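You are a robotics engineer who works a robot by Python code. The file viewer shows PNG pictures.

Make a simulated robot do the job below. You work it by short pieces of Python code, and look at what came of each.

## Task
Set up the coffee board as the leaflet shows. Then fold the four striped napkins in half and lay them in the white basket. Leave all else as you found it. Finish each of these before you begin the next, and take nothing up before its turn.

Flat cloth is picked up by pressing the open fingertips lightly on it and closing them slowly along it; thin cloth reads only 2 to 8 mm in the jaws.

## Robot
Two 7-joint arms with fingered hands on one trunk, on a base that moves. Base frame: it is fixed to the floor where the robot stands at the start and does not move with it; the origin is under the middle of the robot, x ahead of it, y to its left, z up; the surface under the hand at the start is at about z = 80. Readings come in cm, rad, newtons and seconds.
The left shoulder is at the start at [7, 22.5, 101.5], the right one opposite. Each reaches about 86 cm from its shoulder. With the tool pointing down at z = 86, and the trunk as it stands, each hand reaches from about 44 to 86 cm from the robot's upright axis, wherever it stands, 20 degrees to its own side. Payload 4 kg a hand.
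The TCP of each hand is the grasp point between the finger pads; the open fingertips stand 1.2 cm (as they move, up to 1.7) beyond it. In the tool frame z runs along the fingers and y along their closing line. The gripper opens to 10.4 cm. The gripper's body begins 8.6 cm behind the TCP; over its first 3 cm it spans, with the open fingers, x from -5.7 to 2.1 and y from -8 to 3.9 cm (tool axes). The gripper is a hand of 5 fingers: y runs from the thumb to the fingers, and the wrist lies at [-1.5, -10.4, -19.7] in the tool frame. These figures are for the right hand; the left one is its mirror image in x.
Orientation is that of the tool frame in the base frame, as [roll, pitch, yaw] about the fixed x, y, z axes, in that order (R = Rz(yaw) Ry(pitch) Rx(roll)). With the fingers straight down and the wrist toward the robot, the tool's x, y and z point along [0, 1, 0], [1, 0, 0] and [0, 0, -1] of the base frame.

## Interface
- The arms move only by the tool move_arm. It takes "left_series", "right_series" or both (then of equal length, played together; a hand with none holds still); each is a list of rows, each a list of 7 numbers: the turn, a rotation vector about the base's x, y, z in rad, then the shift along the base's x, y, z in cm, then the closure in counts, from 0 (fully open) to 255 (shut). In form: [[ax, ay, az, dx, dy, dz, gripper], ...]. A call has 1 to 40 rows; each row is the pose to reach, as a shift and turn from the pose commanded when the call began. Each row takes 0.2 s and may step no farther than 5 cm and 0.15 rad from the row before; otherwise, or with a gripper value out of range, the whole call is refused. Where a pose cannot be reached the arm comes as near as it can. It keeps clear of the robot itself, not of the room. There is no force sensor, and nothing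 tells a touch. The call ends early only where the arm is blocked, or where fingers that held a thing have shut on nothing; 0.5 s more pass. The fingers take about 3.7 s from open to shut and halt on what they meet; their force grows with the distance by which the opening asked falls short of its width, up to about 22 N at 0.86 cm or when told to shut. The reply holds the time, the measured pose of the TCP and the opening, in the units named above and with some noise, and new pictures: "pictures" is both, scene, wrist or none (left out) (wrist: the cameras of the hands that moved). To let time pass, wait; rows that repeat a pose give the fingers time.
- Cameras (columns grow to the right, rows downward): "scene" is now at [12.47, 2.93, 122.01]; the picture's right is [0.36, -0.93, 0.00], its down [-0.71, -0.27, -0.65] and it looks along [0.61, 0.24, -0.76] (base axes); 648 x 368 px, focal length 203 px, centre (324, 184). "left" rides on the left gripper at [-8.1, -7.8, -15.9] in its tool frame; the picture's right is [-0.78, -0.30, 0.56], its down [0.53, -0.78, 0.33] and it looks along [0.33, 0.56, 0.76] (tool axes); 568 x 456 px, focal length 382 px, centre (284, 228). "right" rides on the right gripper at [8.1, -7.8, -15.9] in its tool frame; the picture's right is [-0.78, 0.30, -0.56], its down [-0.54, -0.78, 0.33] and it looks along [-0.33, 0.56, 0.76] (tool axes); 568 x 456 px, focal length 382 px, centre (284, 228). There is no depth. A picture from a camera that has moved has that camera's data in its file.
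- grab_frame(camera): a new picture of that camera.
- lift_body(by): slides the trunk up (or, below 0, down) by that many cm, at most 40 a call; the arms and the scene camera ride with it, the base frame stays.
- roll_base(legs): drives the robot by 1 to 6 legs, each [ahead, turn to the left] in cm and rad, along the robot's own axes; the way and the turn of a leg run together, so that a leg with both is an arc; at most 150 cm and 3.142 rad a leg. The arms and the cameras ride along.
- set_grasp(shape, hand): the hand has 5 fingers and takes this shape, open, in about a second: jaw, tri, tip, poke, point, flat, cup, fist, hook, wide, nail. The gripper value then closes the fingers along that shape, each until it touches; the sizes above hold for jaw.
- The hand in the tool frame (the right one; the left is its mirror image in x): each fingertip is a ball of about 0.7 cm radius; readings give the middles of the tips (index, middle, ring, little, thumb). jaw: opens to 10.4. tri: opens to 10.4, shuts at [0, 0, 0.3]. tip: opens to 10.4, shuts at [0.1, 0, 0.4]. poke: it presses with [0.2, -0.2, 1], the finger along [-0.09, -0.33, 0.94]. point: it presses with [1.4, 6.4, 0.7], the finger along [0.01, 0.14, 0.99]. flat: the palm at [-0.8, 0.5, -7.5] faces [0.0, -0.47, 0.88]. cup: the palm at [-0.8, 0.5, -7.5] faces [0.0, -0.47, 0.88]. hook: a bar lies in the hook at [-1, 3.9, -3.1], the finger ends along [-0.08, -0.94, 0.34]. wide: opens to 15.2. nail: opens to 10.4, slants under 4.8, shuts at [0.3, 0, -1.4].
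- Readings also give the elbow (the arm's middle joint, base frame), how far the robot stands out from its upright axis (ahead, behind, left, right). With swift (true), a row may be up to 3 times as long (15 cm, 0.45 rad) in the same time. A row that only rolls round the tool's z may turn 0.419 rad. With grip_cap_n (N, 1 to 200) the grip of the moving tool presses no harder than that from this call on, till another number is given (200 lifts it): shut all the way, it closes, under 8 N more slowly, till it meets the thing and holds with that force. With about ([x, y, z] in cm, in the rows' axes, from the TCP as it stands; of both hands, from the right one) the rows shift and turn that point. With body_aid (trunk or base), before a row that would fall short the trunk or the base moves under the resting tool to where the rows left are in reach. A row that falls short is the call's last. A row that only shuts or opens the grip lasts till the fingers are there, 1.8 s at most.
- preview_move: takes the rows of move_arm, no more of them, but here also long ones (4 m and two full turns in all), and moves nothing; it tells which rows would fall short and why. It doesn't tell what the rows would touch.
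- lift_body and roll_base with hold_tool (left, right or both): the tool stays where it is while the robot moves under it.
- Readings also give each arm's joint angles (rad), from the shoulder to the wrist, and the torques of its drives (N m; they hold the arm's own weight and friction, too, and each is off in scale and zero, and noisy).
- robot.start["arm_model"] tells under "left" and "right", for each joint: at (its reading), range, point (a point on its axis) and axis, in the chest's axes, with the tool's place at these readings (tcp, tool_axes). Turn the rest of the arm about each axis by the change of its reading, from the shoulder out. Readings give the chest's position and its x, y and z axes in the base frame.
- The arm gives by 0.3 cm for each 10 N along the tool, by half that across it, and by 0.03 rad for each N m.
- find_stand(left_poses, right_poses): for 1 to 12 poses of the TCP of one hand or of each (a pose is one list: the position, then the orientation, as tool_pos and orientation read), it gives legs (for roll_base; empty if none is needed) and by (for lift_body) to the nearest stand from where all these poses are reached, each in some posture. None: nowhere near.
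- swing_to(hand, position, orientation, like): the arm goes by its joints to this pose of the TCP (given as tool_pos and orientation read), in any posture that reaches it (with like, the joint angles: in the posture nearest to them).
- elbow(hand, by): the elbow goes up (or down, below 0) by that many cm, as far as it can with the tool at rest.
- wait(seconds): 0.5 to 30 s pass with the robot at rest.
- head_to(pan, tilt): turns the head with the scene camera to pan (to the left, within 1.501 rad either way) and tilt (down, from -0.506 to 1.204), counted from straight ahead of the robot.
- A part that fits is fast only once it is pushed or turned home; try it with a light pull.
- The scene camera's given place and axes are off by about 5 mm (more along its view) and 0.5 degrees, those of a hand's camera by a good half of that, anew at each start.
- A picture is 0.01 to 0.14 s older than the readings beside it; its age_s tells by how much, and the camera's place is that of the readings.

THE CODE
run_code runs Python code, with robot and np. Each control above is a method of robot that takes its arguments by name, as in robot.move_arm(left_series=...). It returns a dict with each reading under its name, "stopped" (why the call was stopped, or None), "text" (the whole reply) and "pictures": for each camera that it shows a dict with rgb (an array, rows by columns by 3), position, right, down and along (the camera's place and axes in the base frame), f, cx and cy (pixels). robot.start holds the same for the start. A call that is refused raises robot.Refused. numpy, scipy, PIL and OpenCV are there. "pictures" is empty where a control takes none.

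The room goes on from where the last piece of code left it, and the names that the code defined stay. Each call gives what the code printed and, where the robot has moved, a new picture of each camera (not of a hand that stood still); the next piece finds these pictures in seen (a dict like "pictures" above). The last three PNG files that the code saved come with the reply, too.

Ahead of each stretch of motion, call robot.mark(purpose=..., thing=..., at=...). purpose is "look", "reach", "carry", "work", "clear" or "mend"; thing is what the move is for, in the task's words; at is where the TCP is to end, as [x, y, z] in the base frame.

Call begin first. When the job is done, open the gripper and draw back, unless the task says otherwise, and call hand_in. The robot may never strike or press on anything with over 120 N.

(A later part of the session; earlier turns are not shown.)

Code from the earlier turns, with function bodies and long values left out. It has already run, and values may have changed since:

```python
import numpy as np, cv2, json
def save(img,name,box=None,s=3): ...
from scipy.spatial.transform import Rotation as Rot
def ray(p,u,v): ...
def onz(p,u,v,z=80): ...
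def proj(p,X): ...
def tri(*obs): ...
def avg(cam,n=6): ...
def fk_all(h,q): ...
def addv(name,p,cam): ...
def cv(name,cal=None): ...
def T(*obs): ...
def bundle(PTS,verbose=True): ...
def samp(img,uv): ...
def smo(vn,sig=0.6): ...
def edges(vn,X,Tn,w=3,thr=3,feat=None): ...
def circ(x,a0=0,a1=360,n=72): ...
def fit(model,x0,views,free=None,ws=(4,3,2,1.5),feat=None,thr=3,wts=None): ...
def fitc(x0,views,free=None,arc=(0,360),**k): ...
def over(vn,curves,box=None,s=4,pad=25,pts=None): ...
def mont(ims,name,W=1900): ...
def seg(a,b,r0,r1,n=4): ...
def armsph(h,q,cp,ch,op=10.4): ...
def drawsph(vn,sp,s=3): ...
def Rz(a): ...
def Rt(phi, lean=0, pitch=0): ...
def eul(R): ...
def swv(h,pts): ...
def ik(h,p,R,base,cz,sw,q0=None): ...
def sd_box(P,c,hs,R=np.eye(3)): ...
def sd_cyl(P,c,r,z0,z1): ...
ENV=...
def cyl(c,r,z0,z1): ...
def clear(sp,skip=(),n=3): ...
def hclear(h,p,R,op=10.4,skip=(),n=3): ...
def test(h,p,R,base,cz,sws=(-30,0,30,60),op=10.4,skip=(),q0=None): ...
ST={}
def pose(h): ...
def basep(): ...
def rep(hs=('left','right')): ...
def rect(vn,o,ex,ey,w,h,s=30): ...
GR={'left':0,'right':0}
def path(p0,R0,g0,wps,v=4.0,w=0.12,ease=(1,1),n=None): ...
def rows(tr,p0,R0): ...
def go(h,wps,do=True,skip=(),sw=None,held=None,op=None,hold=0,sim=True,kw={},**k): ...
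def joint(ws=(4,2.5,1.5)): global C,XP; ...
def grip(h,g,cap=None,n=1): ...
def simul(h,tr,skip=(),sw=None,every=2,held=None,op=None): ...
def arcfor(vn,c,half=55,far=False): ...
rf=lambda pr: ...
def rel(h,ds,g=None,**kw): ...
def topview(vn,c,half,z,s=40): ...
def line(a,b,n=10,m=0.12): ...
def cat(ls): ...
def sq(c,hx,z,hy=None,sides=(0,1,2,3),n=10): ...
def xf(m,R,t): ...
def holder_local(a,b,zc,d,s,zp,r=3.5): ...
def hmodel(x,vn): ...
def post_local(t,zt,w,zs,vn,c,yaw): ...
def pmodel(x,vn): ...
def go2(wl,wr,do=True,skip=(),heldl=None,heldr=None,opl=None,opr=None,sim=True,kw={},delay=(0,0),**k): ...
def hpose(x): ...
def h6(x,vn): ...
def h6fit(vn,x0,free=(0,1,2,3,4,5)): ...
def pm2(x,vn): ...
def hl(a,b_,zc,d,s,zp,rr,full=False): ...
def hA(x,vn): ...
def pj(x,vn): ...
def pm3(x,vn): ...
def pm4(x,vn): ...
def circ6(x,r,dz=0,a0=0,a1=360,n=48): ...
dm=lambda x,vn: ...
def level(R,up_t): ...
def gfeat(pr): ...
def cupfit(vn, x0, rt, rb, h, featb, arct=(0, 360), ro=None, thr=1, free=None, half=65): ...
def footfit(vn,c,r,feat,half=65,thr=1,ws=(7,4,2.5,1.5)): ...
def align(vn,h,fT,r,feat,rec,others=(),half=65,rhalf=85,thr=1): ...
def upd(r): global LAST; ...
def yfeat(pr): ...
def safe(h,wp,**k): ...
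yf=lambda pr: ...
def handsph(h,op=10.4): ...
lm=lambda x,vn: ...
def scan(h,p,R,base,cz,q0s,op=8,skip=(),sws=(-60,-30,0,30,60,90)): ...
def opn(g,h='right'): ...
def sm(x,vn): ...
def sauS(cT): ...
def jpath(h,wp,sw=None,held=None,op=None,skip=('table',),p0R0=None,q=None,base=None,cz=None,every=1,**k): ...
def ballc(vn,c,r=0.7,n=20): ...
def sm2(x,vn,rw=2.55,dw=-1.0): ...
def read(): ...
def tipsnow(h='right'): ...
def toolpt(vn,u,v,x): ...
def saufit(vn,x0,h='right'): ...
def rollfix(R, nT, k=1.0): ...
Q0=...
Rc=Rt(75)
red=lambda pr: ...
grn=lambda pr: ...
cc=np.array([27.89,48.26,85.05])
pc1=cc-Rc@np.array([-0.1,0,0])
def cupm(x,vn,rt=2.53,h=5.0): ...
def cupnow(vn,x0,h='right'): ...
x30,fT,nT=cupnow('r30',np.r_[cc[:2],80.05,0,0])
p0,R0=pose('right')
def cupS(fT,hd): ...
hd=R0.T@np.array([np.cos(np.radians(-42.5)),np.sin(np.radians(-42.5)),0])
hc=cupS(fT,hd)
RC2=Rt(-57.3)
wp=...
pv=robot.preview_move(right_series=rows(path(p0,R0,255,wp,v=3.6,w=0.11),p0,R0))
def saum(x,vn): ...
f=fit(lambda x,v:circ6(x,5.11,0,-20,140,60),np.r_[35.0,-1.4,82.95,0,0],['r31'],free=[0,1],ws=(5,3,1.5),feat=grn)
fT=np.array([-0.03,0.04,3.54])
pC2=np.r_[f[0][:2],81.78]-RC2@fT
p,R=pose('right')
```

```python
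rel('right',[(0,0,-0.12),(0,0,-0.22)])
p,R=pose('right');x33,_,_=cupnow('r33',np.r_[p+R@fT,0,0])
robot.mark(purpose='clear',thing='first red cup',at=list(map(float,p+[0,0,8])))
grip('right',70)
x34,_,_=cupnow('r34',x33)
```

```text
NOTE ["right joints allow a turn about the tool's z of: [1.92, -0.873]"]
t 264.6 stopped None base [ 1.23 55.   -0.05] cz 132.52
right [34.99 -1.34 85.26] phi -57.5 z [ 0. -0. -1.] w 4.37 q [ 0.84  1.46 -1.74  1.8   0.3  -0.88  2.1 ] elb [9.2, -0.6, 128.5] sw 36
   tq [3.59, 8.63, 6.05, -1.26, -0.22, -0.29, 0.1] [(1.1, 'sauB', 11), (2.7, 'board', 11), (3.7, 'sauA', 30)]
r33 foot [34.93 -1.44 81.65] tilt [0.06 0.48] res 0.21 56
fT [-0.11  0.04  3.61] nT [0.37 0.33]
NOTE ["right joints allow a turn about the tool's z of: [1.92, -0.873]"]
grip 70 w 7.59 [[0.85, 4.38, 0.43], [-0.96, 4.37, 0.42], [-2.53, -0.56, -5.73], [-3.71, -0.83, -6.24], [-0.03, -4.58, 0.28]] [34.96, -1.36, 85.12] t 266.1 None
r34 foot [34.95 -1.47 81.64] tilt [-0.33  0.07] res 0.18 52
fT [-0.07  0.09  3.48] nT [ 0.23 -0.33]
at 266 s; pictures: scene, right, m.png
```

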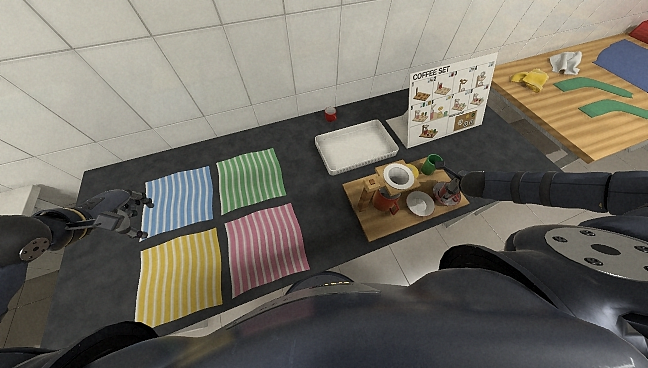

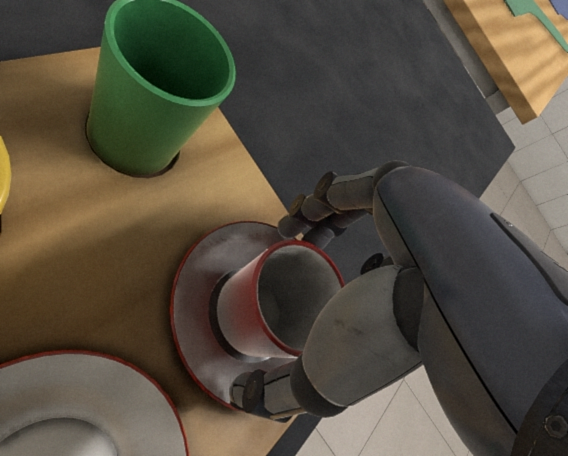

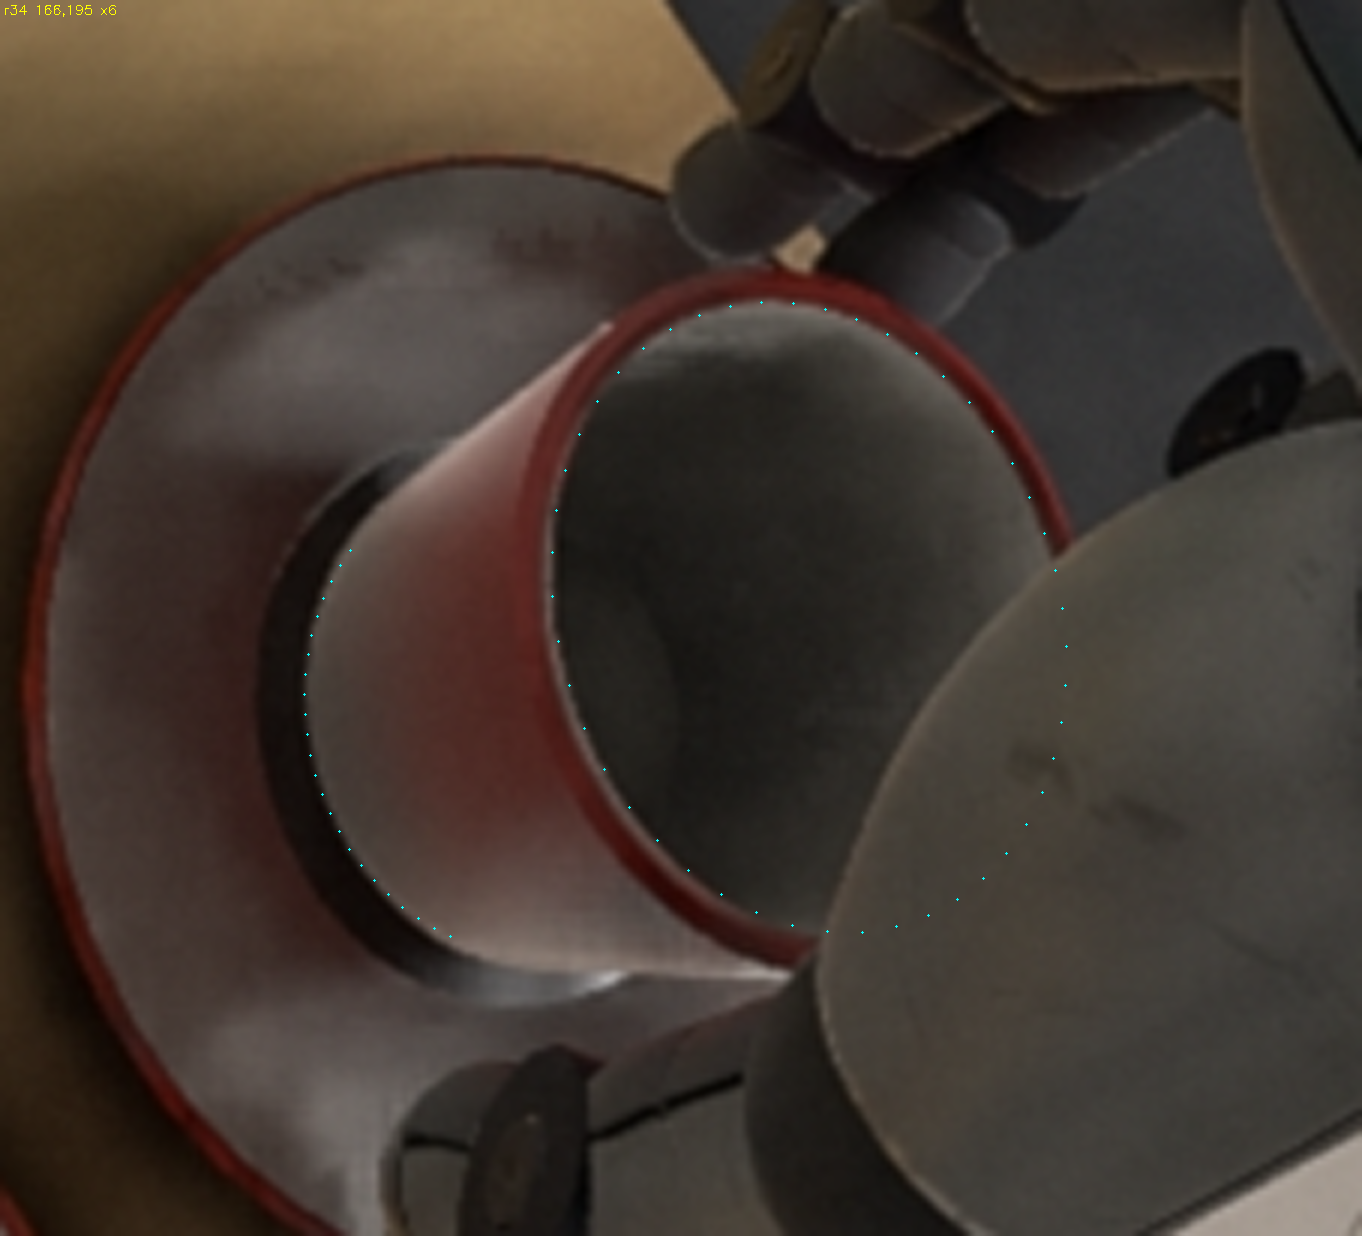

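```python
ENV['cupB']=cyl([34.95,-1.45],3.0,81.7,86.7)
b,cz=basep();pc2=np.array([87.82,29.73,83.5]);pC1=np.array([33.7,10.42,85.15])
def best(h,p,R,base,cz,op,skip,sws=(0,25)):
    o=[]
    for sw in sws:
        for q0 in Q0:
            q,e,s=ik(h,np.array(p,float),R,base,cz,sw,q0)
            if e<0.02 and abs(s-sw)<3:
                o.append((sw,q.round(2).tolist(),clear(armsph(h,q,[base[0],base[1],cz],base[2],op),skip+('table','board'))[0]));break
    return o
for phi,lean in [(55,-30),(55,-40),(-22,25),(-22,35)]:
    print('==',phi,lean)
    for hd_ in [0.3,0.45,0.6]:
        for cz_ in [132.5,126,120]:
            o=best('right',pc2,Rt(phi,lean),[b[0],b[1],hd_],cz_,8,('cup2',),sws=(15,))
            if o: print(' pick',hd_,cz_,o)
    for hd_ in [0,0.3,0.6]:
        print(' place',hd_,best('right',pC1,Rt(phi-12,lean),[b[0],b[1],hd_],126,7.6,('sauA',)))
```

```text
== 55 -30
 pick 0.3 120 [(15, [1.27, 0.59, -1.7, 0.33, -0.83, 0.52, 1.66], (4.4, 'wall', 11))]
 pick 0.45 126 [(15, [1.08, 0.77, -1.54, 0.37, -0.73, 0.44, 1.51], (4.4, 'wall', 11))]
 pick 0.45 120 [(15, [1.21, 0.95, -1.62, 0.69, -1.07, 0.42, 1.9], (4.4, 'wall', 11))]
 pick 0.6 126 [(15, [0.88, 1.07, -1.32, 0.64, -0.89, 0.37, 1.65], (4.4, 'wall', 11))]
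 pick 0.6 120 [(15, [1.02, 1.21, -1.41, 0.86, -1.16, 0.39, 1.97], (4.4, 'wall', 11))]
 place 0 [(0, [-1.02, 0.84, 0.49, 2.13, 0.95, -0.47, -0.84], (2.2, 'pot', 2))]
 place 0.3 [(25, [1.67, 2.53, -2.44, 2.11, 1.31, -0.15, -1.12], (2.2, 'pot', 2))]
 place 0.6 []
== 55 -40
 pick 0.3 126 [(15, [1.12, 0.5, -1.65, 0.22, -0.6, 0.3, 1.29], (3.8, 'basket', 47))]
 pick 0.3 120 [(15, [1.25, 0.73, -1.71, 0.66, 1.78, -0.26, -1.05], (3.8, 'basket', 47))]
 pick 0.45 126 [(15, [1.02, 0.88, -1.52, 0.65, -1.19, 0.16, 1.87], (3.8, 'basket', 47))]
 pick 0.45 120 [(15, [1.16, 1.01, -1.6, 0.88, 1.46, -0.24, -0.74], (3.8, 'basket', 47))]
 pick 0.6 132.5 [(15, [0.75, 0.89, -1.25, 0.43, -0.3, 0.2, 0.91], (3.8, 'basket', 47))]
 pick 0.6 126 [(15, [0.78, 1.12, -1.25, 0.82, -1.47, 0.14, 2.12], (3.8, 'basket', 47))]
 pick 0.6 120 [(15, [0.9, 1.25, -1.32, 1.02, 1.33, -0.23, -0.63], (3.8, 'basket', 47))]
 place 0 [(0, [-1.02, 0.76, 0.43, 2.16, 0.58, -0.35, -0.68], (2.0, 'pot', 2))]
 place 0.3 []
 place 0.6 []
== -22 25
 pick 0.3 120 [(15, [1.25, 0.6, -1.69, 0.29, 2.01, -0.48, 0.35], (3.2, 'wall', 2))]
 pick 0.45 126 [(15, [1.06, 0.76, -1.52, 0.3, 2.1, -0.4, 0.21], (3.2, 'wall', 2))]
 pick 0.45 120 [(15, [1.18, 0.96, -1.6, 0.67, 1.69, -0.42, 0.68], (3.2, 'wall', 2))]
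 pick 0.6 126 [(15, [0.85, 1.06, -1.29, 0.6, 1.83, -0.34, 0.47], (3.2, 'wall', 2))]
 pick 0.6 120 [(15, [0.96, 1.22, -1.36, 0.83, 1.59, -0.41, 0.77], (3.2, 'wall', 2))]
 place 0 [(0, [-1.02, 0.81, 0.51, 2.09, 0.69, -0.52, 0.95], (2.0, 'cupB', 19))]
 place 0.3 [(25, [1.68, 2.55, -2.44, 2.06, 0.59, -0.19, 1.18], (2.0, 'cupB', 19))]
 place 0.6 []
== -22 35
 pick 0.3 120 [(15, [1.2, 0.61, -1.65, 0.24, 2.44, -0.47, 0.02], (3.4, 'wall', 2))]
 pick 0.45 120 [(15, [1.1, 0.98, -1.53, 0.64, 2.15, -0.34, 0.31], (3.4, 'wall', 2))]
 pick 0.6 126 [(15, [0.77, 1.04, -1.21, 0.51, 2.48, -0.33, -0.1], (3.4, 'wall', 2))]
 pick 0.6 120 [(15, [0.82, 1.22, -1.23, 0.79, 2.06, -0.31, 0.37], (3.4, 'wall', 2))]
 place 0 [(0, [-1.01, 0.76, 0.53, 1.99, 1.14, -0.38, 0.57], (1.1, 'cupB', 18))]
 place 0.3 [(0, [-1.13, 0.29, 0.85, 1.95, 1.57, -0.52, 0.02], (1.1, 'cupB', 18))]
 place 0.6 []
at 266 s; pictures: none, as the robot has not moved
```

```python
def turnsim(h,dth,p=None,R=None,q=None,cz_=None,base=None,op=8,held=None,skip=('table','board'),n=12):
    b_,c_=basep();b_=b_ if base is None else base;c_=c_ if cz_ is None else cz_
    q=np.array(ST[h+'_joint angles']) if q is None else q
    if p is not None: q=ik(h,p,R,b_,c_,swv(h,fk_all(h,q)[2]),q)[0]
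    w=[]
    for t in np.linspace(0,dth,n):
        sp=armsph(h,q,[b_[0],b_[1],c_],b_[2]+t,op)
        if held is not None:
            pp,RR,_,_=fk_all(h,q);X=(held[:,:3]@RR.T+pp)@Rz(b_[2]+t).T+[b_[0],b_[1],c_];sp=np.r_[sp,np.c_[X,held[:,3]]]
        w+=[c+(round(t,2),) for c in clear(sp,skip,3)]
    s={};[s.setdefault(c[1],c) for c in sorted(w)];print('turn',h,list(s.values())[:4]);return q
p0,R0=pose('right');pu=p0+[0.5,0,12]
qa=turnsim('right',0.66,pu,R0);turnsim('left',0.66)
b1=[b[0],b[1],b[2]+0.66];pa=Rz(0.66)@(pu-[b[0],b[1],0])+[b[0],b[1],0];Ra=Rz(0.66)@R0;print(pa,qa)
Rc2=Rt(-23,24)
jpath('right',[([76,30,99],Rt(-22,14),None),(pc2+[-0.5,0,14],Rc2,None)],p0R0=(pa,Ra),q=qa,base=b1,cz=132.5,op=8,every=2,sw=30)
print(best('right',pc2,Rc2,b1,124,8,('cup2',),sws=(0,15,30)))
for hd_ in [-0.15,-0.3]:
    for sw in (0,20,40): 
        for o in best('right',pC1,Rt(-35,24),[b[0],b[1],hd_],124,7.6,('sauA',),sws=(sw,)): print(hd_,o,clear(armsph('right',np.array(o[1]),[b[0],b[1],124],hd_,7.6),('sauA','table','board')))
```

```text
turn right [(4.0, 'holder', 28, np.float64(0.3)), (6.3, 'dripB', 28, np.float64(0.3)), (6.9, 'greenB', 11, np.float64(0.12)), (8.3, 'yellowB', 30, np.float64(0.3))]
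turn left [(43.1, 'wall', 2, np.float64(0.0)), (49.8, 'holder', 47, np.float64(0.0)), (50.4, 'post', 47, np.float64(0.0)), (66.2, 'dripB', 68, np.float64(0.6))]
[62.81 31.46 97.12] [-0.02  1.78 -0.7   2.04  0.57 -0.92  1.97]
0 [64.3 31.2 97.5] -20 [ 0.35  1.72 -0.99  2.    0.61 -0.91  1.85] 0.0 [(12.2, 'basket', 11), (15.3, 'holder', 44)]
2 [71.7 30.3 98.8] -21 [ 0.03  1.7  -0.63  1.74  0.76 -0.68  1.75] 0.0 [(13.3, 'basket', 11), (15.2, 'cup2', 5)]
4 [79.6 29.9 98.8] -22 [-1.04  1.7   0.45  1.4   1.03 -0.47  1.54] 0.0 [(11.1, 'wall', 2), (12.4, 'cup2', 11)]
6 [86.2 29.7 97.8] -23 [-1.13  2.07  0.03  1.13  1.55 -0.01  1.58] 1.69 [(6.0, 'wall', 2), (12.2, 'cup2', 11)]
7 [87.3 29.7 97.5] -23 [-1.13  2.08  0.02  1.12  1.54  0.    1.61] 2.64 [(5.7, 'wall', 2), (12.6, 'cup2', 11)]
[(0, [0.69, 1.09, -0.89, 0.72, 1.38, -0.46, 0.7], (3.2, 'wall', 2)), (15, [0.87, 1.13, -1.3, 0.72, 1.6, -0.37, 0.72], (3.2, 'wall', 2)), (30, [1.08, 1.14, -1.73, 0.72, 1.9, -0.27, 0.67], (3.2, 'wall', 2))]
-0.15 (0, [-0.82, 1.07, 0.3, 2.12, 0.57, -0.6, 1.2], (2.2, 'cupB', 19)) [(2.2, 'cupB', 19), (3.0, 'sauB', 10), (3.8, 'yellowB', 4)]
-0.15 (20, [-1.1, 1.35, 0.38, 2.12, 0.23, -0.48, 1.77], (2.2, 'cupB', 19)) [(2.1, 'cupB', 19), (2.9, 'sauB', 11), (3.9, 'yellowB', 4)]
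-0.15 (40, [-0.17, 1.67, -0.75, 2.12, -0.23, -0.48, 2.46], (2.2, 'cupB', 19)) [(2.1, 'cupB', 19), (2.8, 'sauB', 10), (4.0, 'yellowB', 4)]
-0.3 (0, [-0.27, 1.23, -0.26, 2.07, 0.53, -0.63, 1.32], (2.2, 'cupB', 19)) [(2.2, 'cupB', 19), (3.0, 'sauB', 11), (4.0, 'yellowB', 4)]
-0.3 (20, [0.68, 1.45, -1.39, 2.07, 0.24, -0.51, 1.85], (2.2, 'cupB', 19)) [(2.2, 'cupB', 19), (2.9, 'sauB', 10), (4.1, 'yellowB', 4)]
at 266 s; pictures: none, as the robot has not moved
```

```python
def turned(p,R,dth):
    b_,_=basep();o=np.array([b_[0],b_[1],0]);return Rz(dth)@(np.array(p,float)-o)+o,Rz(dth)@R
p0,R0=pose('right');dth=0.66
w1=[(p0+[0,0,4.5],R0,None),(p0+[2.5,0.3,9],R0,None),([45,1.5,96],Rt(-58,5),60)]
w2=[([77,33,97.5],Rt(-22,16),None),(pc2+[-0.3,0,14.5],Rc2,None)]
pv=robot.preview_move(right_series=rows(path(p0,R0,GR['right'],w1+[turned(p,R,-dth)+(g,) for p,R,g in w2]),p0,R0));print(pv['text'])
turnsim('right',dth,np.array(w1[-1][0]),w1[-1][1])
assert 'every row is in reach' in pv['text']
go('right',w1,v=3.2,op=7.6,skip=('table','board'))
robot.mark(purpose='reach',thing='second red cup',at=list(map(float,pc2)))
upd(robot.roll_base(legs=[[0,dth]]));rep()
safe('right',w2,sim=False)
upd(robot.lift_body(by=-8.5));rep(['right'])
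addv('r35',avg('right',5),'right')
f1=fit(lambda x,v:circ(x,0,360,60),[87.82,29.73,85.05,2.53],['r35'],free=[0,1],ws=(8,5,3,2,1.5),feat=grn);print(f1)
mont([over('r35',[circ(f1[0],n=48)[0]],s=6,pad=60),topview('r35',f1[0][:2],7,84.2,s=50)],'m.png')
```

```text
every row is in reach
right fingertips at the last pose, as now bent (base frame): [[56.9, -21.2, 98.0], [55.5, -22.0, 97.3], [49.6, -19.5, 102.2], [48.3, -20.0, 102.3], [51.8, -13.8, 97.8]]
turn right [(5.7, 'greenB', 11, np.float64(0.0)), (6.7, 'yellowB', 30, np.float64(0.06)), (7.1, 'holder', 28, np.float64(0.18)), (9.4, 'dripB', 43, np.float64(0.18))]
sim right rows 8 ikerr 0.0 q [-1.01  1.88  0.31  1.86  0.66 -0.89  2.09] sw 36 [(0.8, 'cupB', 5, 0), (2.1, 'sauB', 11, 0), (3.3, 'sauA', 30, 0), (5.7, 'greenB', 5, 4)]
NOTE ["right joints allow a turn about the tool's z of: [1.92, -0.698]"]
off [-0.02  0.01  0.02] [ 0.07 -0.07  0.09]
t 268.2 stopped None base [ 1.22 54.96 -0.05] cz 132.48
right [44.98  1.51 96.02] phi -57.9 z [ 0.08  0.05 -1.  ] w 8.03 q [ 1.16  1.45 -1.67  1.86  0.62 -1.05  1.82] elb [10.7, -0.6, 129.9] sw 17
   tq [5.84, 5.88, 8.98, -0.59, -0.51, -0.07, 0.13] [(5.7, 'greenB', 11), (8.2, 'yellowB', 30), (10.9, 'cupB', 30)]
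t 270.6 stopped None base [ 1.24 54.95  0.61] cz 132.48
left [ 10.51 107.07 104.35] phi 35.0 z [-0. -0. -1.] w 6.51 q [-0.62  1.03  0.53  2.39  0.86 -1.21  0.5 ] elb [-28.9, 96.5, 118.4] sw -20
   tq [2.66, 8.86, 5.51, 2.69, -0.43, 0.64, 0.11] [(23.4, 'table', 5), (61.3, 'holder', 68), (62.0, 'post', 68)]
right [68.57 39.74 96.03] phi -19.9 z [ 0.03  0.08 -1.  ] w 8.03 q [ 1.16  1.45 -1.67  1.86  0.62 -1.05  1.82] elb [42.9, 17.0, 129.9] sw 17
   tq [5.97, 4.86, 9.24, -0.83, -0.51, -0.2, 0.12] [(10.6, 'basket', 11), (14.9, 'table', 11), (16.6, 'cup2', 11)]
NOTE ["right joints allow a turn about the tool's z of: [1.047, 0.0]"]
off [-0.03  0.03  0.07] [ 0.16 -0.09 -0.03]
t 272.7 stopped None base [ 1.24 54.98  0.61] cz 132.48
right [87.49 29.76 98.07] phi -23.0 z [ 0.16  0.38 -0.91] w 8.03 q [ 1.11  1.28 -1.55  0.93  1.51 -0.41  0.93] elb [45.9, 20.8, 127.6] sw 19
   tq [7.62, 7.33, 7.68, -3.16, 0.04, 0.51, 0.11] [(3.5, 'wall', 2), (11.5, 'cup2', 11), (14.6, 'basket', 30)]
t 274.3 stopped None base [ 1.2  54.95  0.61] cz 124.04
right [87.47 29.71 89.62] phi -23.0 z [ 0.16  0.38 -0.91] w 8.03 q [ 1.15  1.28 -1.61  0.93  1.53 -0.4   0.93] elb [46.0, 20.9, 119.4] sw 20
   tq [7.66, 6.24, 7.48, -3.77, 0.08, 0.58, 0.13] [(3.3, 'cup2', 11), (3.5, 'wall', 2), (7.9, 'basket', 30)]
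(array([87.8 , 29.72, 85.05,  2.53]), 0.15, 53)
at 274 s; pictures: scene, right, left, m.png
```

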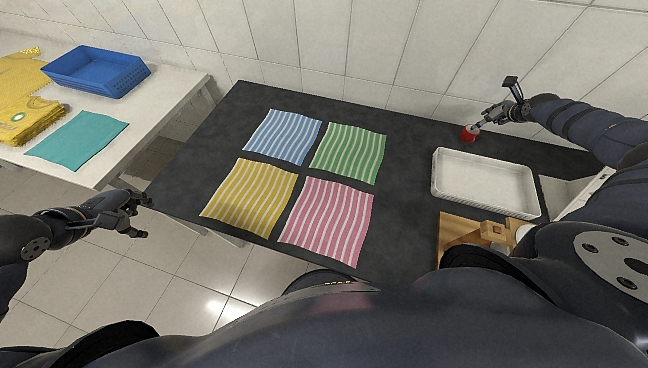

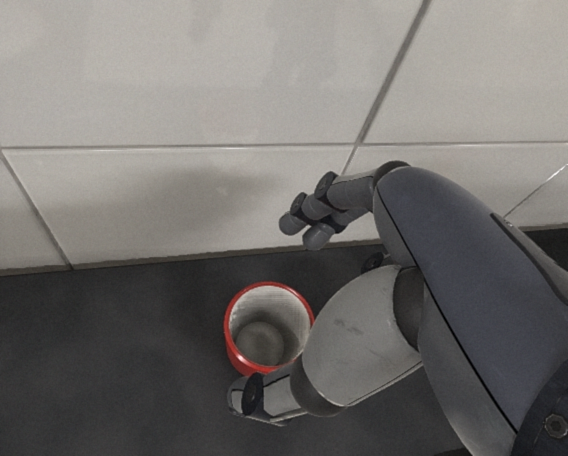

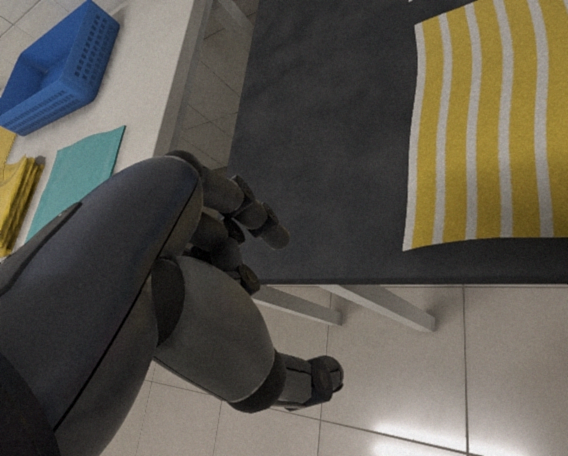

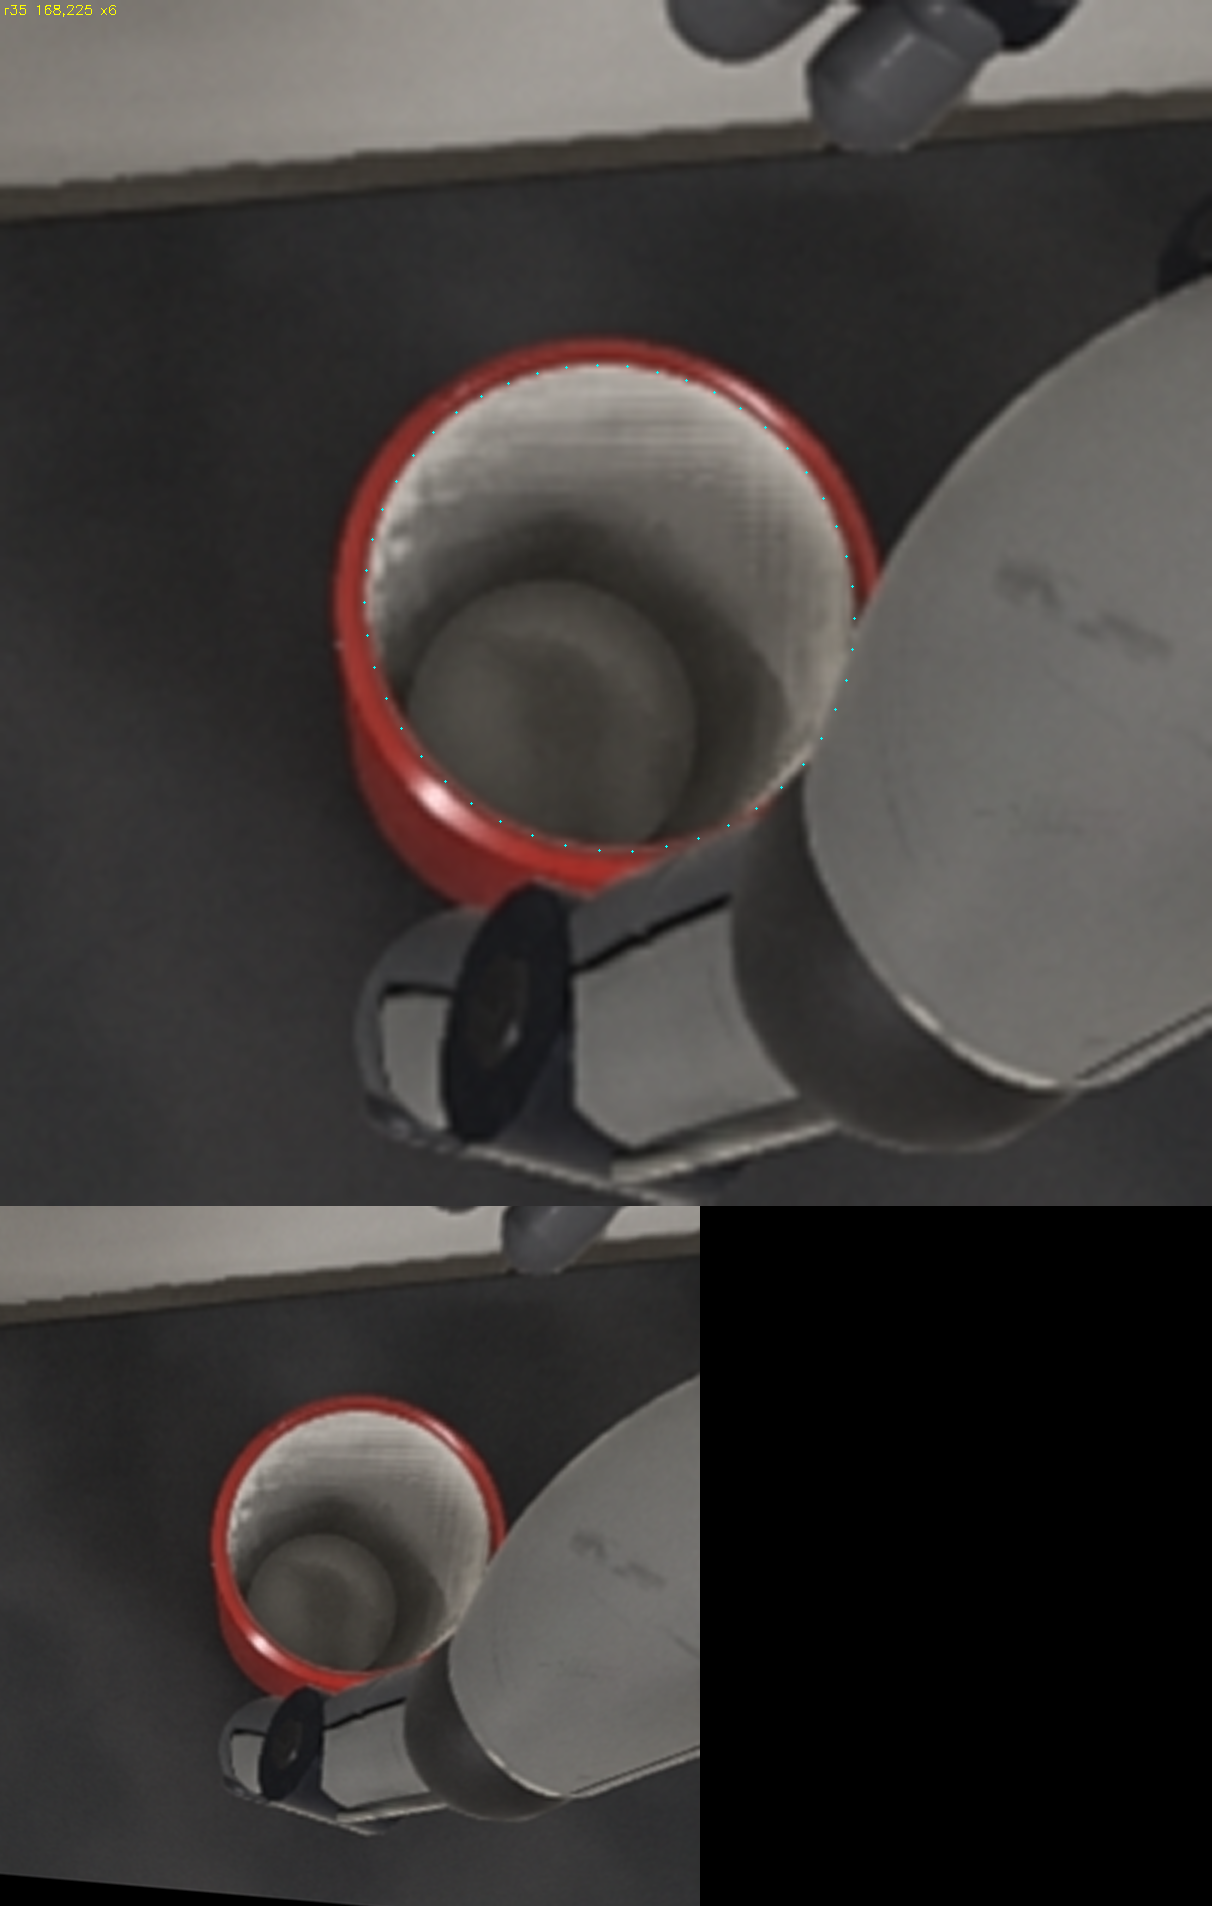

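```python
addv('s14',avg('scene',8),'scene');addv('l43',avg('left',5),'left')
def handle(c,a):
    u=np.array([np.cos(np.radians(a)),np.sin(np.radians(a)),0]);pts=[(2.8,4.3),(3.3,4.3),(3.9,4.2),(4.2,3.7),(4.15,3),(4.0,2.3),(3.6,1.7),(3.0,1.6),(2.5,1.6)]
    return np.array([np.r_[c[:2],c[2]+z]+r*u for r,z in pts])
ims=[over('r29',[handle([27.88,48.27,80.05],-42.5),circ([27.88,48.27,85.05,2.53],n=24)[0]],s=5,pad=10)]
for vn in ['r16','r13','r12','s14']:
    ims.append(over(vn,[handle([87.8,29.72,80.05],197),circ([87.8,29.72,85.05,2.53],n=24)[0]],s=9 if vn[0]=='r' else 14,pad=12))
mont(ims,'m.png')
```

```text
at 274 s; pictures: m.png
```

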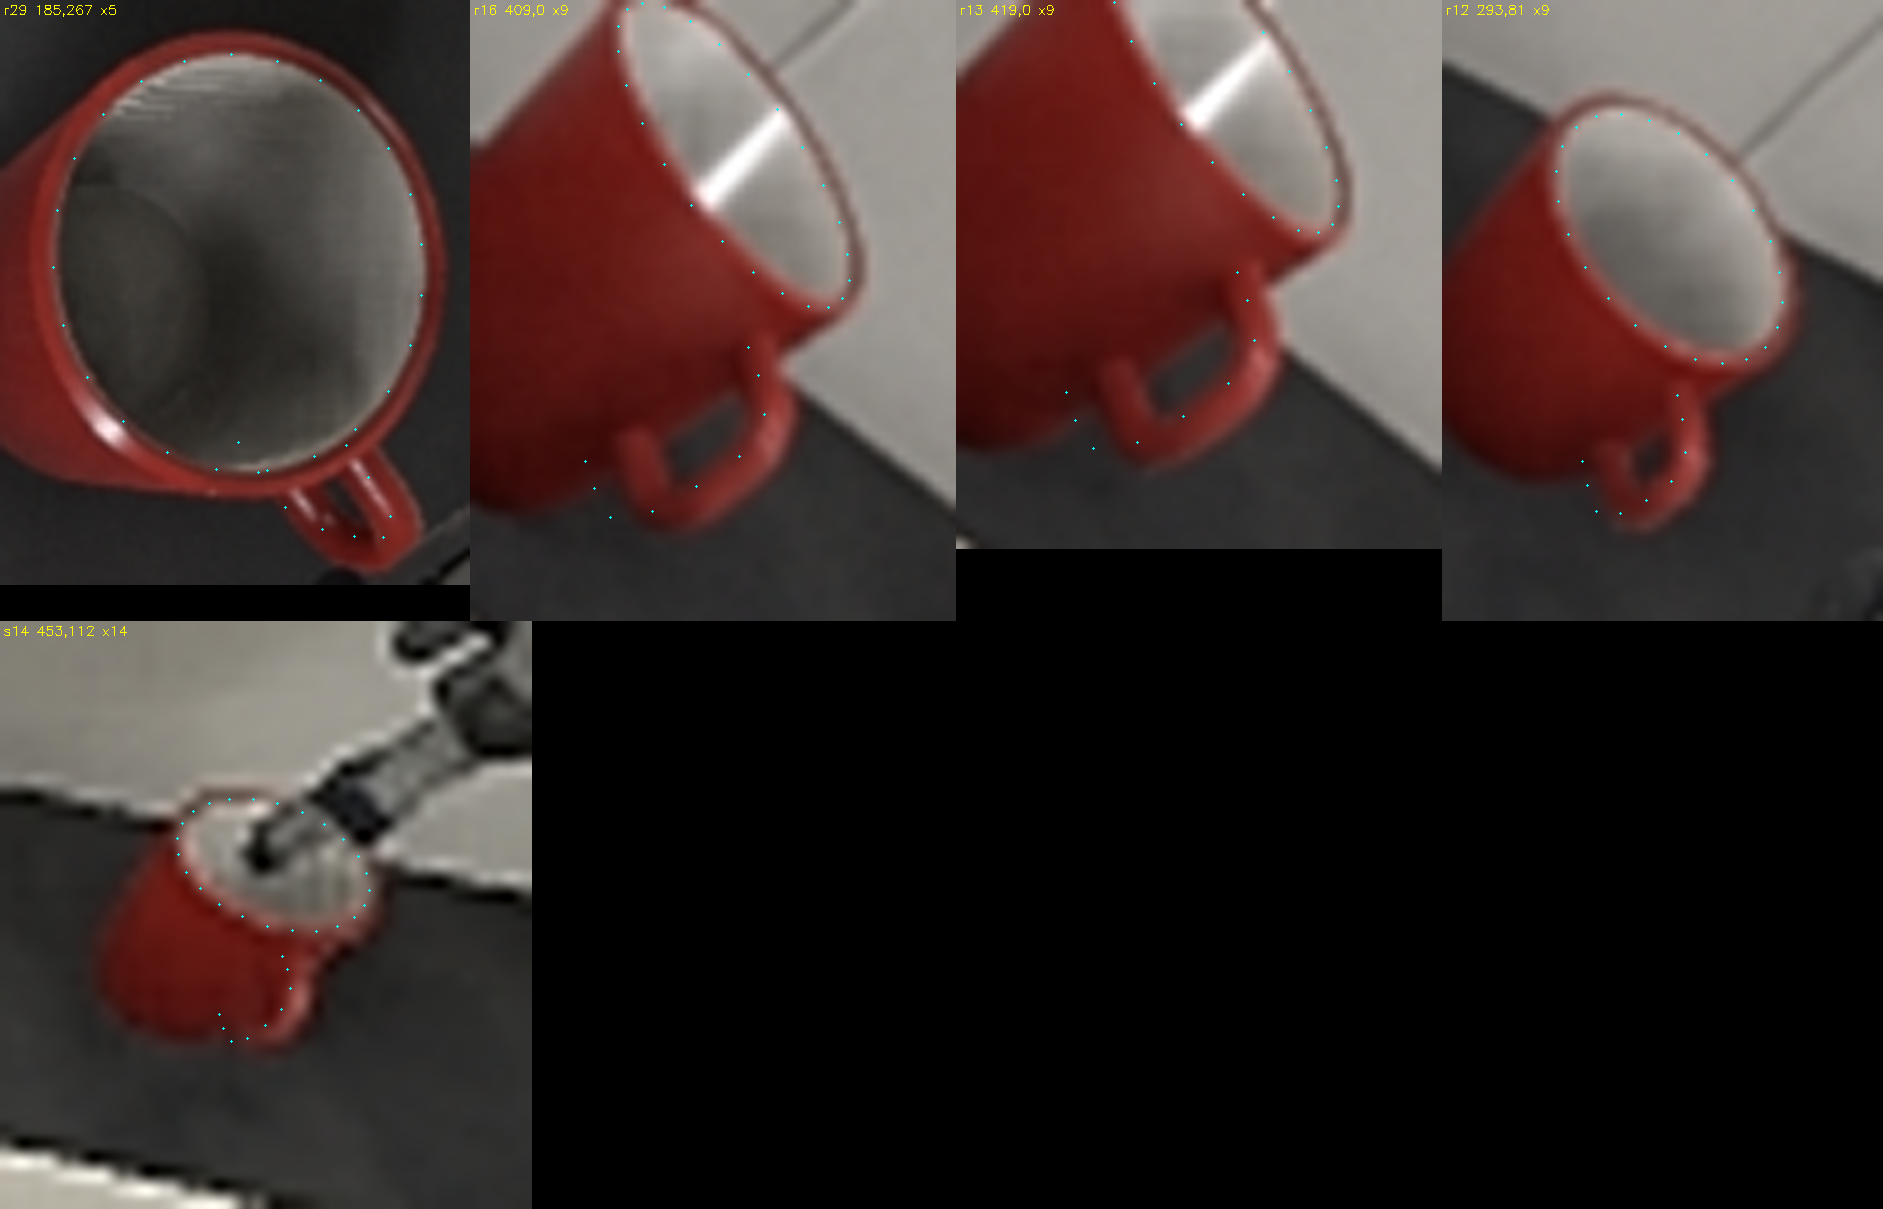

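```python
pc2=np.array([87.8,29.72,83.25])-Rc2@np.array([-0.05,-0.05,0.37]);print(pc2)
safe('right',[(pc2+[-0.1,0,3],Rc2,None),(pc2,Rc2,64)],v=1.8,sim=False)
grip('right',255,7)
addv('r36',avg('right',4),'right');p0,R0=pose('right')
f1=fit(lambda x,v:circ(x,-60,170,60),[87.8,29.72,85.05,2.53],['r36'],free=[0,1],ws=(5,3,2,1.5),feat=grn);print(f1)
x36,fT,nT=cupnow('r36',np.r_[f1[0][:2],80.05,0,0])
```

```text
[87.81 29.6  83.61]
NOTE ["right joints allow a turn about the tool's z of: [0.873, 0.0]"]
off [-0.01  0.02 -0.1 ] [-0.09  0.06  0.1 ]
t 275.9 stopped None base [ 1.23 54.97  0.61] cz 124.04
right [87.8  29.62 83.51] phi -22.9 z [ 0.16  0.37 -0.91] w 7.89 q [ 0.98  1.15 -1.53  0.72  1.76 -0.31  0.69] elb [47.1, 23.9, 115.5] sw 23
   tq [9.27, 8.42, 5.62, -4.48, -0.04, 0.55, 0.14] [(0.6, 'cup2', 14), (2.1, 'table', 11), (3.2, 'wall', 2)]
NOTE ["right joints allow a turn about the tool's z of: [0.873, 0.0]"]
grip 255 w 4.28 [[0.89, 2.66, 0.41], [-0.93, 2.65, 0.43], [-2.47, -0.69, -5.98], [-3.59, -0.75, -6.45], [-0.04, -3.37, 0.24]] [87.8, 29.63, 83.51] t 278.0 None
(array([87.81, 29.71, 85.05,  2.53]), 0.11, 49)
r36 foot [87.87 29.84 80.2 ] tilt [ 1.06 -2.23] res 0.08 50
fT [-1.13 -0.02  3.12] nT [21.4  -1.56]
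at 278 s; pictures: scene, right, m.png
```

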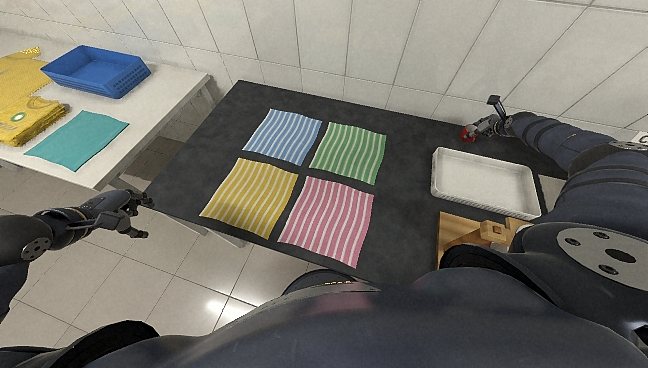

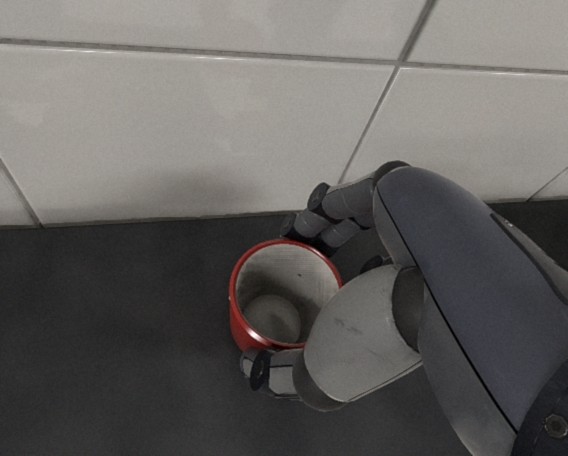

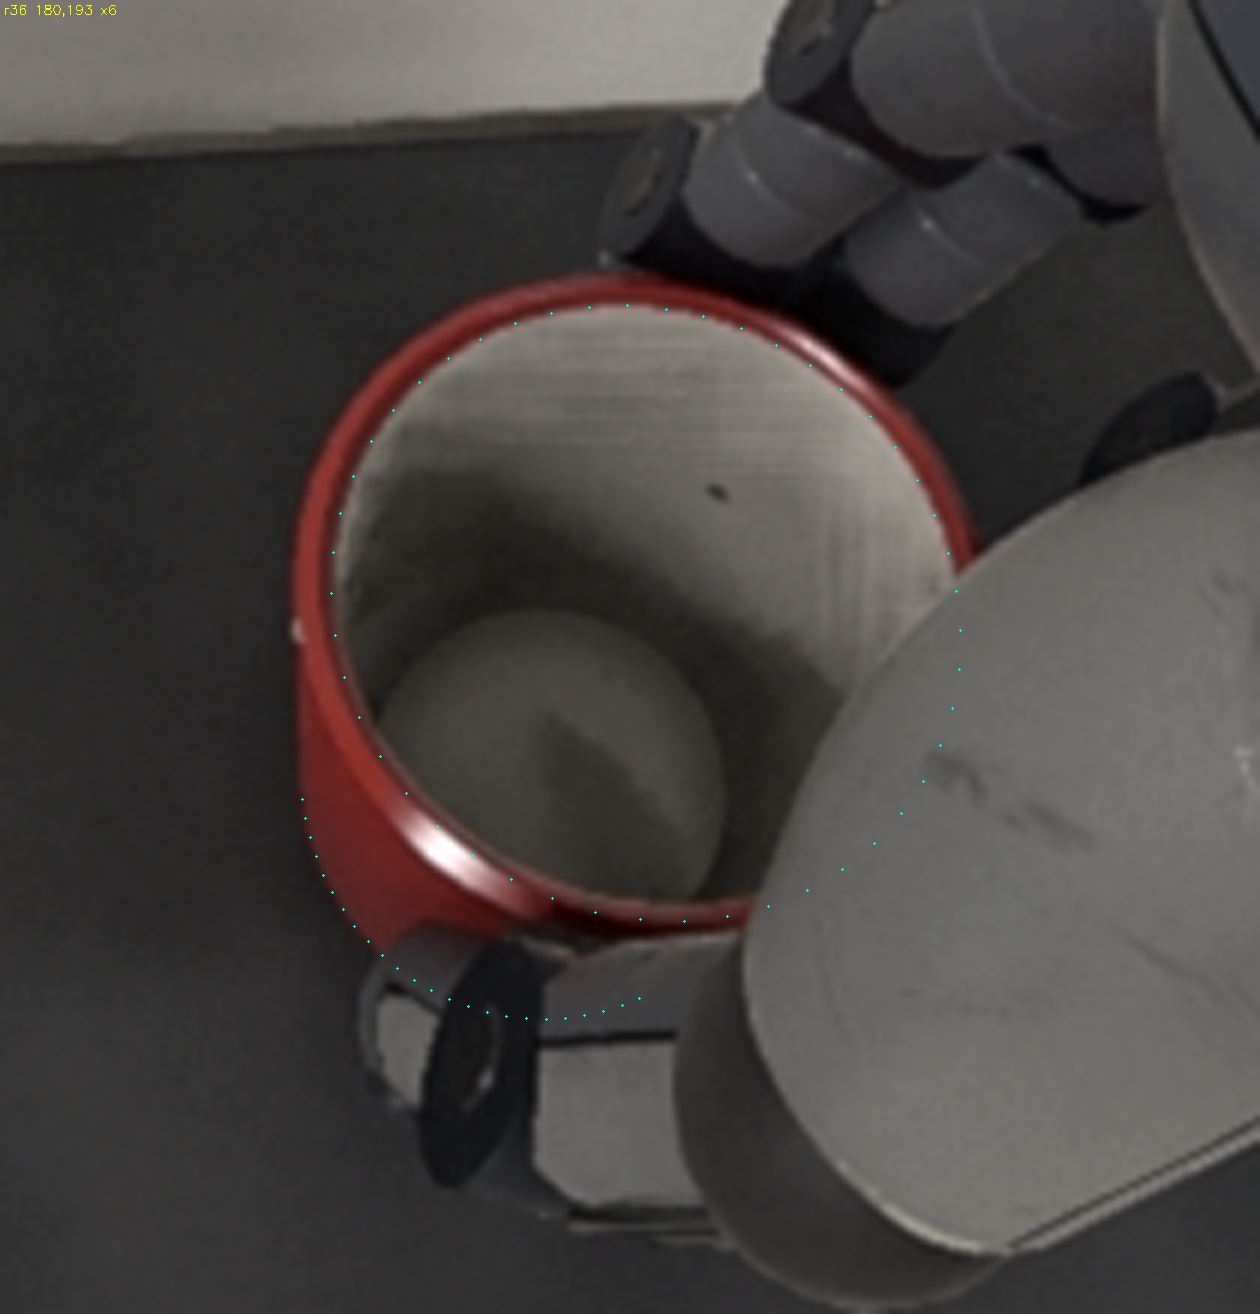

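```python
ENV.pop('cup2');fT=R0.T@(np.array([87.81,29.71,80.05])-p0);nT=R0.T@np.array([0,0,1.])
a_=np.linspace(0,2*np.pi,8,endpoint=False);hdw=np.array([np.cos(np.radians(200)),np.sin(np.radians(200)),0])
Wc=np.r_[np.c_[1.8*np.cos(a_),1.8*np.sin(a_),np.full(8,0.5),np.full(8,0.5)],[[0,0,3,2.9]],[np.r_[3.8*hdw+[0,0,3],0.8]]]
hc=np.c_[Wc[:,:3]@R0+fT,Wc[:,3]]
RC1=Rz(np.radians(-14.8))@R0;pC1=np.array([33.72,10.42,81.62])-RC1@fT;print(pC1)
b,cz=basep();dth=-0.9
pB,RB=np.array([46,4,95.5]),Rz(np.radians(-30))@R0
pA,RA=turned(pB,RB,-dth);print(pA)
w1=[(p0+[-0.3,0,4.5],R0,None),([82,35,93],Rz(0.1)@R0,None),(pA,RA,None)]
w2=[([37,6,93.5],Rz(np.radians(-19))@R0,None),(pC1+[0,-0.7,5.5],RC1,None),(pC1+[0,0,2.2],RC1,None)]
qA=jpath('right',w1,held=hc,op=5.5,every=2)
turnsim('right',dth,q=qA,held=hc,op=5.5);turnsim('left',dth,op=6.5)
jpath('right',w2+[(pC1,RC1,None)],p0R0=(pB,RB),q=qA,base=[b[0],b[1],b[2]+dth],held=hc,op=5.5,v=3,sw=5)
pv=robot.preview_move(right_series=rows(path(p0,R0,255,w1+[turned(p,R,-dth)+(g,) for p,R,g in w2+[(pC1,RC1,None)]]),p0,R0));print(pv['text'])
```

```text
[33.69 10.35 85.08]
[68.99 58.35 95.5 ]
0 [87.8 29.6 85. ] -23 [ 1.03  1.18 -1.57  0.78  1.69 -0.33  0.78] 0.0 [(3.7, 'wall', 2), (6.8, 'basket', 78)]
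2 [85.6 31.2 90.8] -21 [ 1.35  1.35 -1.84  1.09  1.42 -0.4   1.1 ] 0.0 [(5.6, 'wall', 2), (7.5, 'basket', 78)]
4 [81.  36.2 93.3] -16 [ 1.85  1.43 -2.32  1.41  1.14 -0.44  1.39] 0.0 [(6.5, 'basket', 73), (9.4, 'wall', 2)]
6 [76.9 42.2 94.4] -11 [ 2.09  1.42 -2.55  1.63  0.94 -0.52  1.6 ] 0.0 [(6.8, 'basket', 73), (12.7, 'wall', 2)]
8 [73.3 48.5 95.1] -7 [ 2.09  1.35 -2.55  1.78  0.81 -0.59  1.79] 0.0 [(9.1, 'basket', 75), (15.5, 'wall', 2)]
10 [70.3 55.1 95.5] -3 [ 1.98  1.24 -2.43  1.86  0.72 -0.66  1.94] 0.0 [(14.4, 'basket', 75), (17.7, 'wall', 2)]
12 [69.  58.3 95.5] -1 [ 1.92  1.18 -2.36  1.88  0.7  -0.7   2.  ] 0.0 [(16.6, 'basket', 20), (18.1, 'post', 65)]
turn right [(2.9, 'greenB', 76, np.float64(-0.9)), (4.1, 'yellowB', 73, np.float64(-0.82)), (5.5, 'holder', 43, np.float64(-0.65)), (7.1, 'dripB', 44, np.float64(-0.65))]
turn left [(37.7, 'wall', 18, np.float64(-0.9)), (38.9, 'holder', 47, np.float64(-0.9)), (39.6, 'post', 47, np.float64(-0.9)), (61.8, 'dripB', 68, np.float64(-0.16))]
0 [44.8  4.  95.4] -51 [ 1.17  1.31 -1.46  1.91  0.72 -0.86  1.68] 0.0 [(2.9, 'greenB', 76), (5.1, 'yellowB', 71)]
1 [42.3  4.3 95.1] -48 [ 0.97  1.38 -1.28  1.97  0.73 -0.81  1.6 ] 0.0 [(3.2, 'greenB', 69), (5.1, 'yellowB', 71)]
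2 [39.5  5.  94.4] -45 [ 0.55  1.43 -0.87  2.03  0.74 -0.76  1.52] 0.0 [(4.6, 'greenB', 69), (5.0, 'yellowB', 70)]
3 [37.   6.  93.5] -42 [-0.06  1.44 -0.3   2.09  0.73 -0.72  1.45] 0.0 [(4.4, 'cupB', 75), (5.3, 'yellowB', 70)]
4 [34.9  7.7 92.4] -39 [-0.41  1.41  0.    2.14  0.69 -0.7   1.42] 0.0 [(4.8, 'cupB', 75), (5.9, 'sauA', 69)]
5 [33.7  9.6 90.7] -38 [-0.46  1.37 -0.    2.18  0.6  -0.68  1.44] 0.0 [(4.2, 'sauA', 69), (5.5, 'cupB', 11)]
6 [33.7 10.3 87.9] -38 [-0.32  1.33 -0.22  2.14  0.48 -0.66  1.5 ] 0.0 [(1.4, 'sauA', 69), (2.9, 'board', 69)]
7 [33.7 10.3 85.9] -38 [-0.26  1.3  -0.32  2.1   0.43 -0.64  1.52] 0.0 [(-0.6, 'sauA', 69), (0.9, 'board', 69)]
8 [33.7 10.3 85.1] -38 [-0.23  1.29 -0.36  2.08  0.41 -0.63  1.53] 0.0 [(-1.3, 'sauA', 77), (0.1, 'board', 69)]
every row is in reach
right fingertips at the last pose, as now bent (base frame): [[58.8, 54.3, 85.1], [59.2, 52.7, 84.4], [56.8, 47.9, 89.6], [57.0, 46.7, 89.6], [53.2, 52.0, 84.8]]
at 278 s; pictures: scene
```

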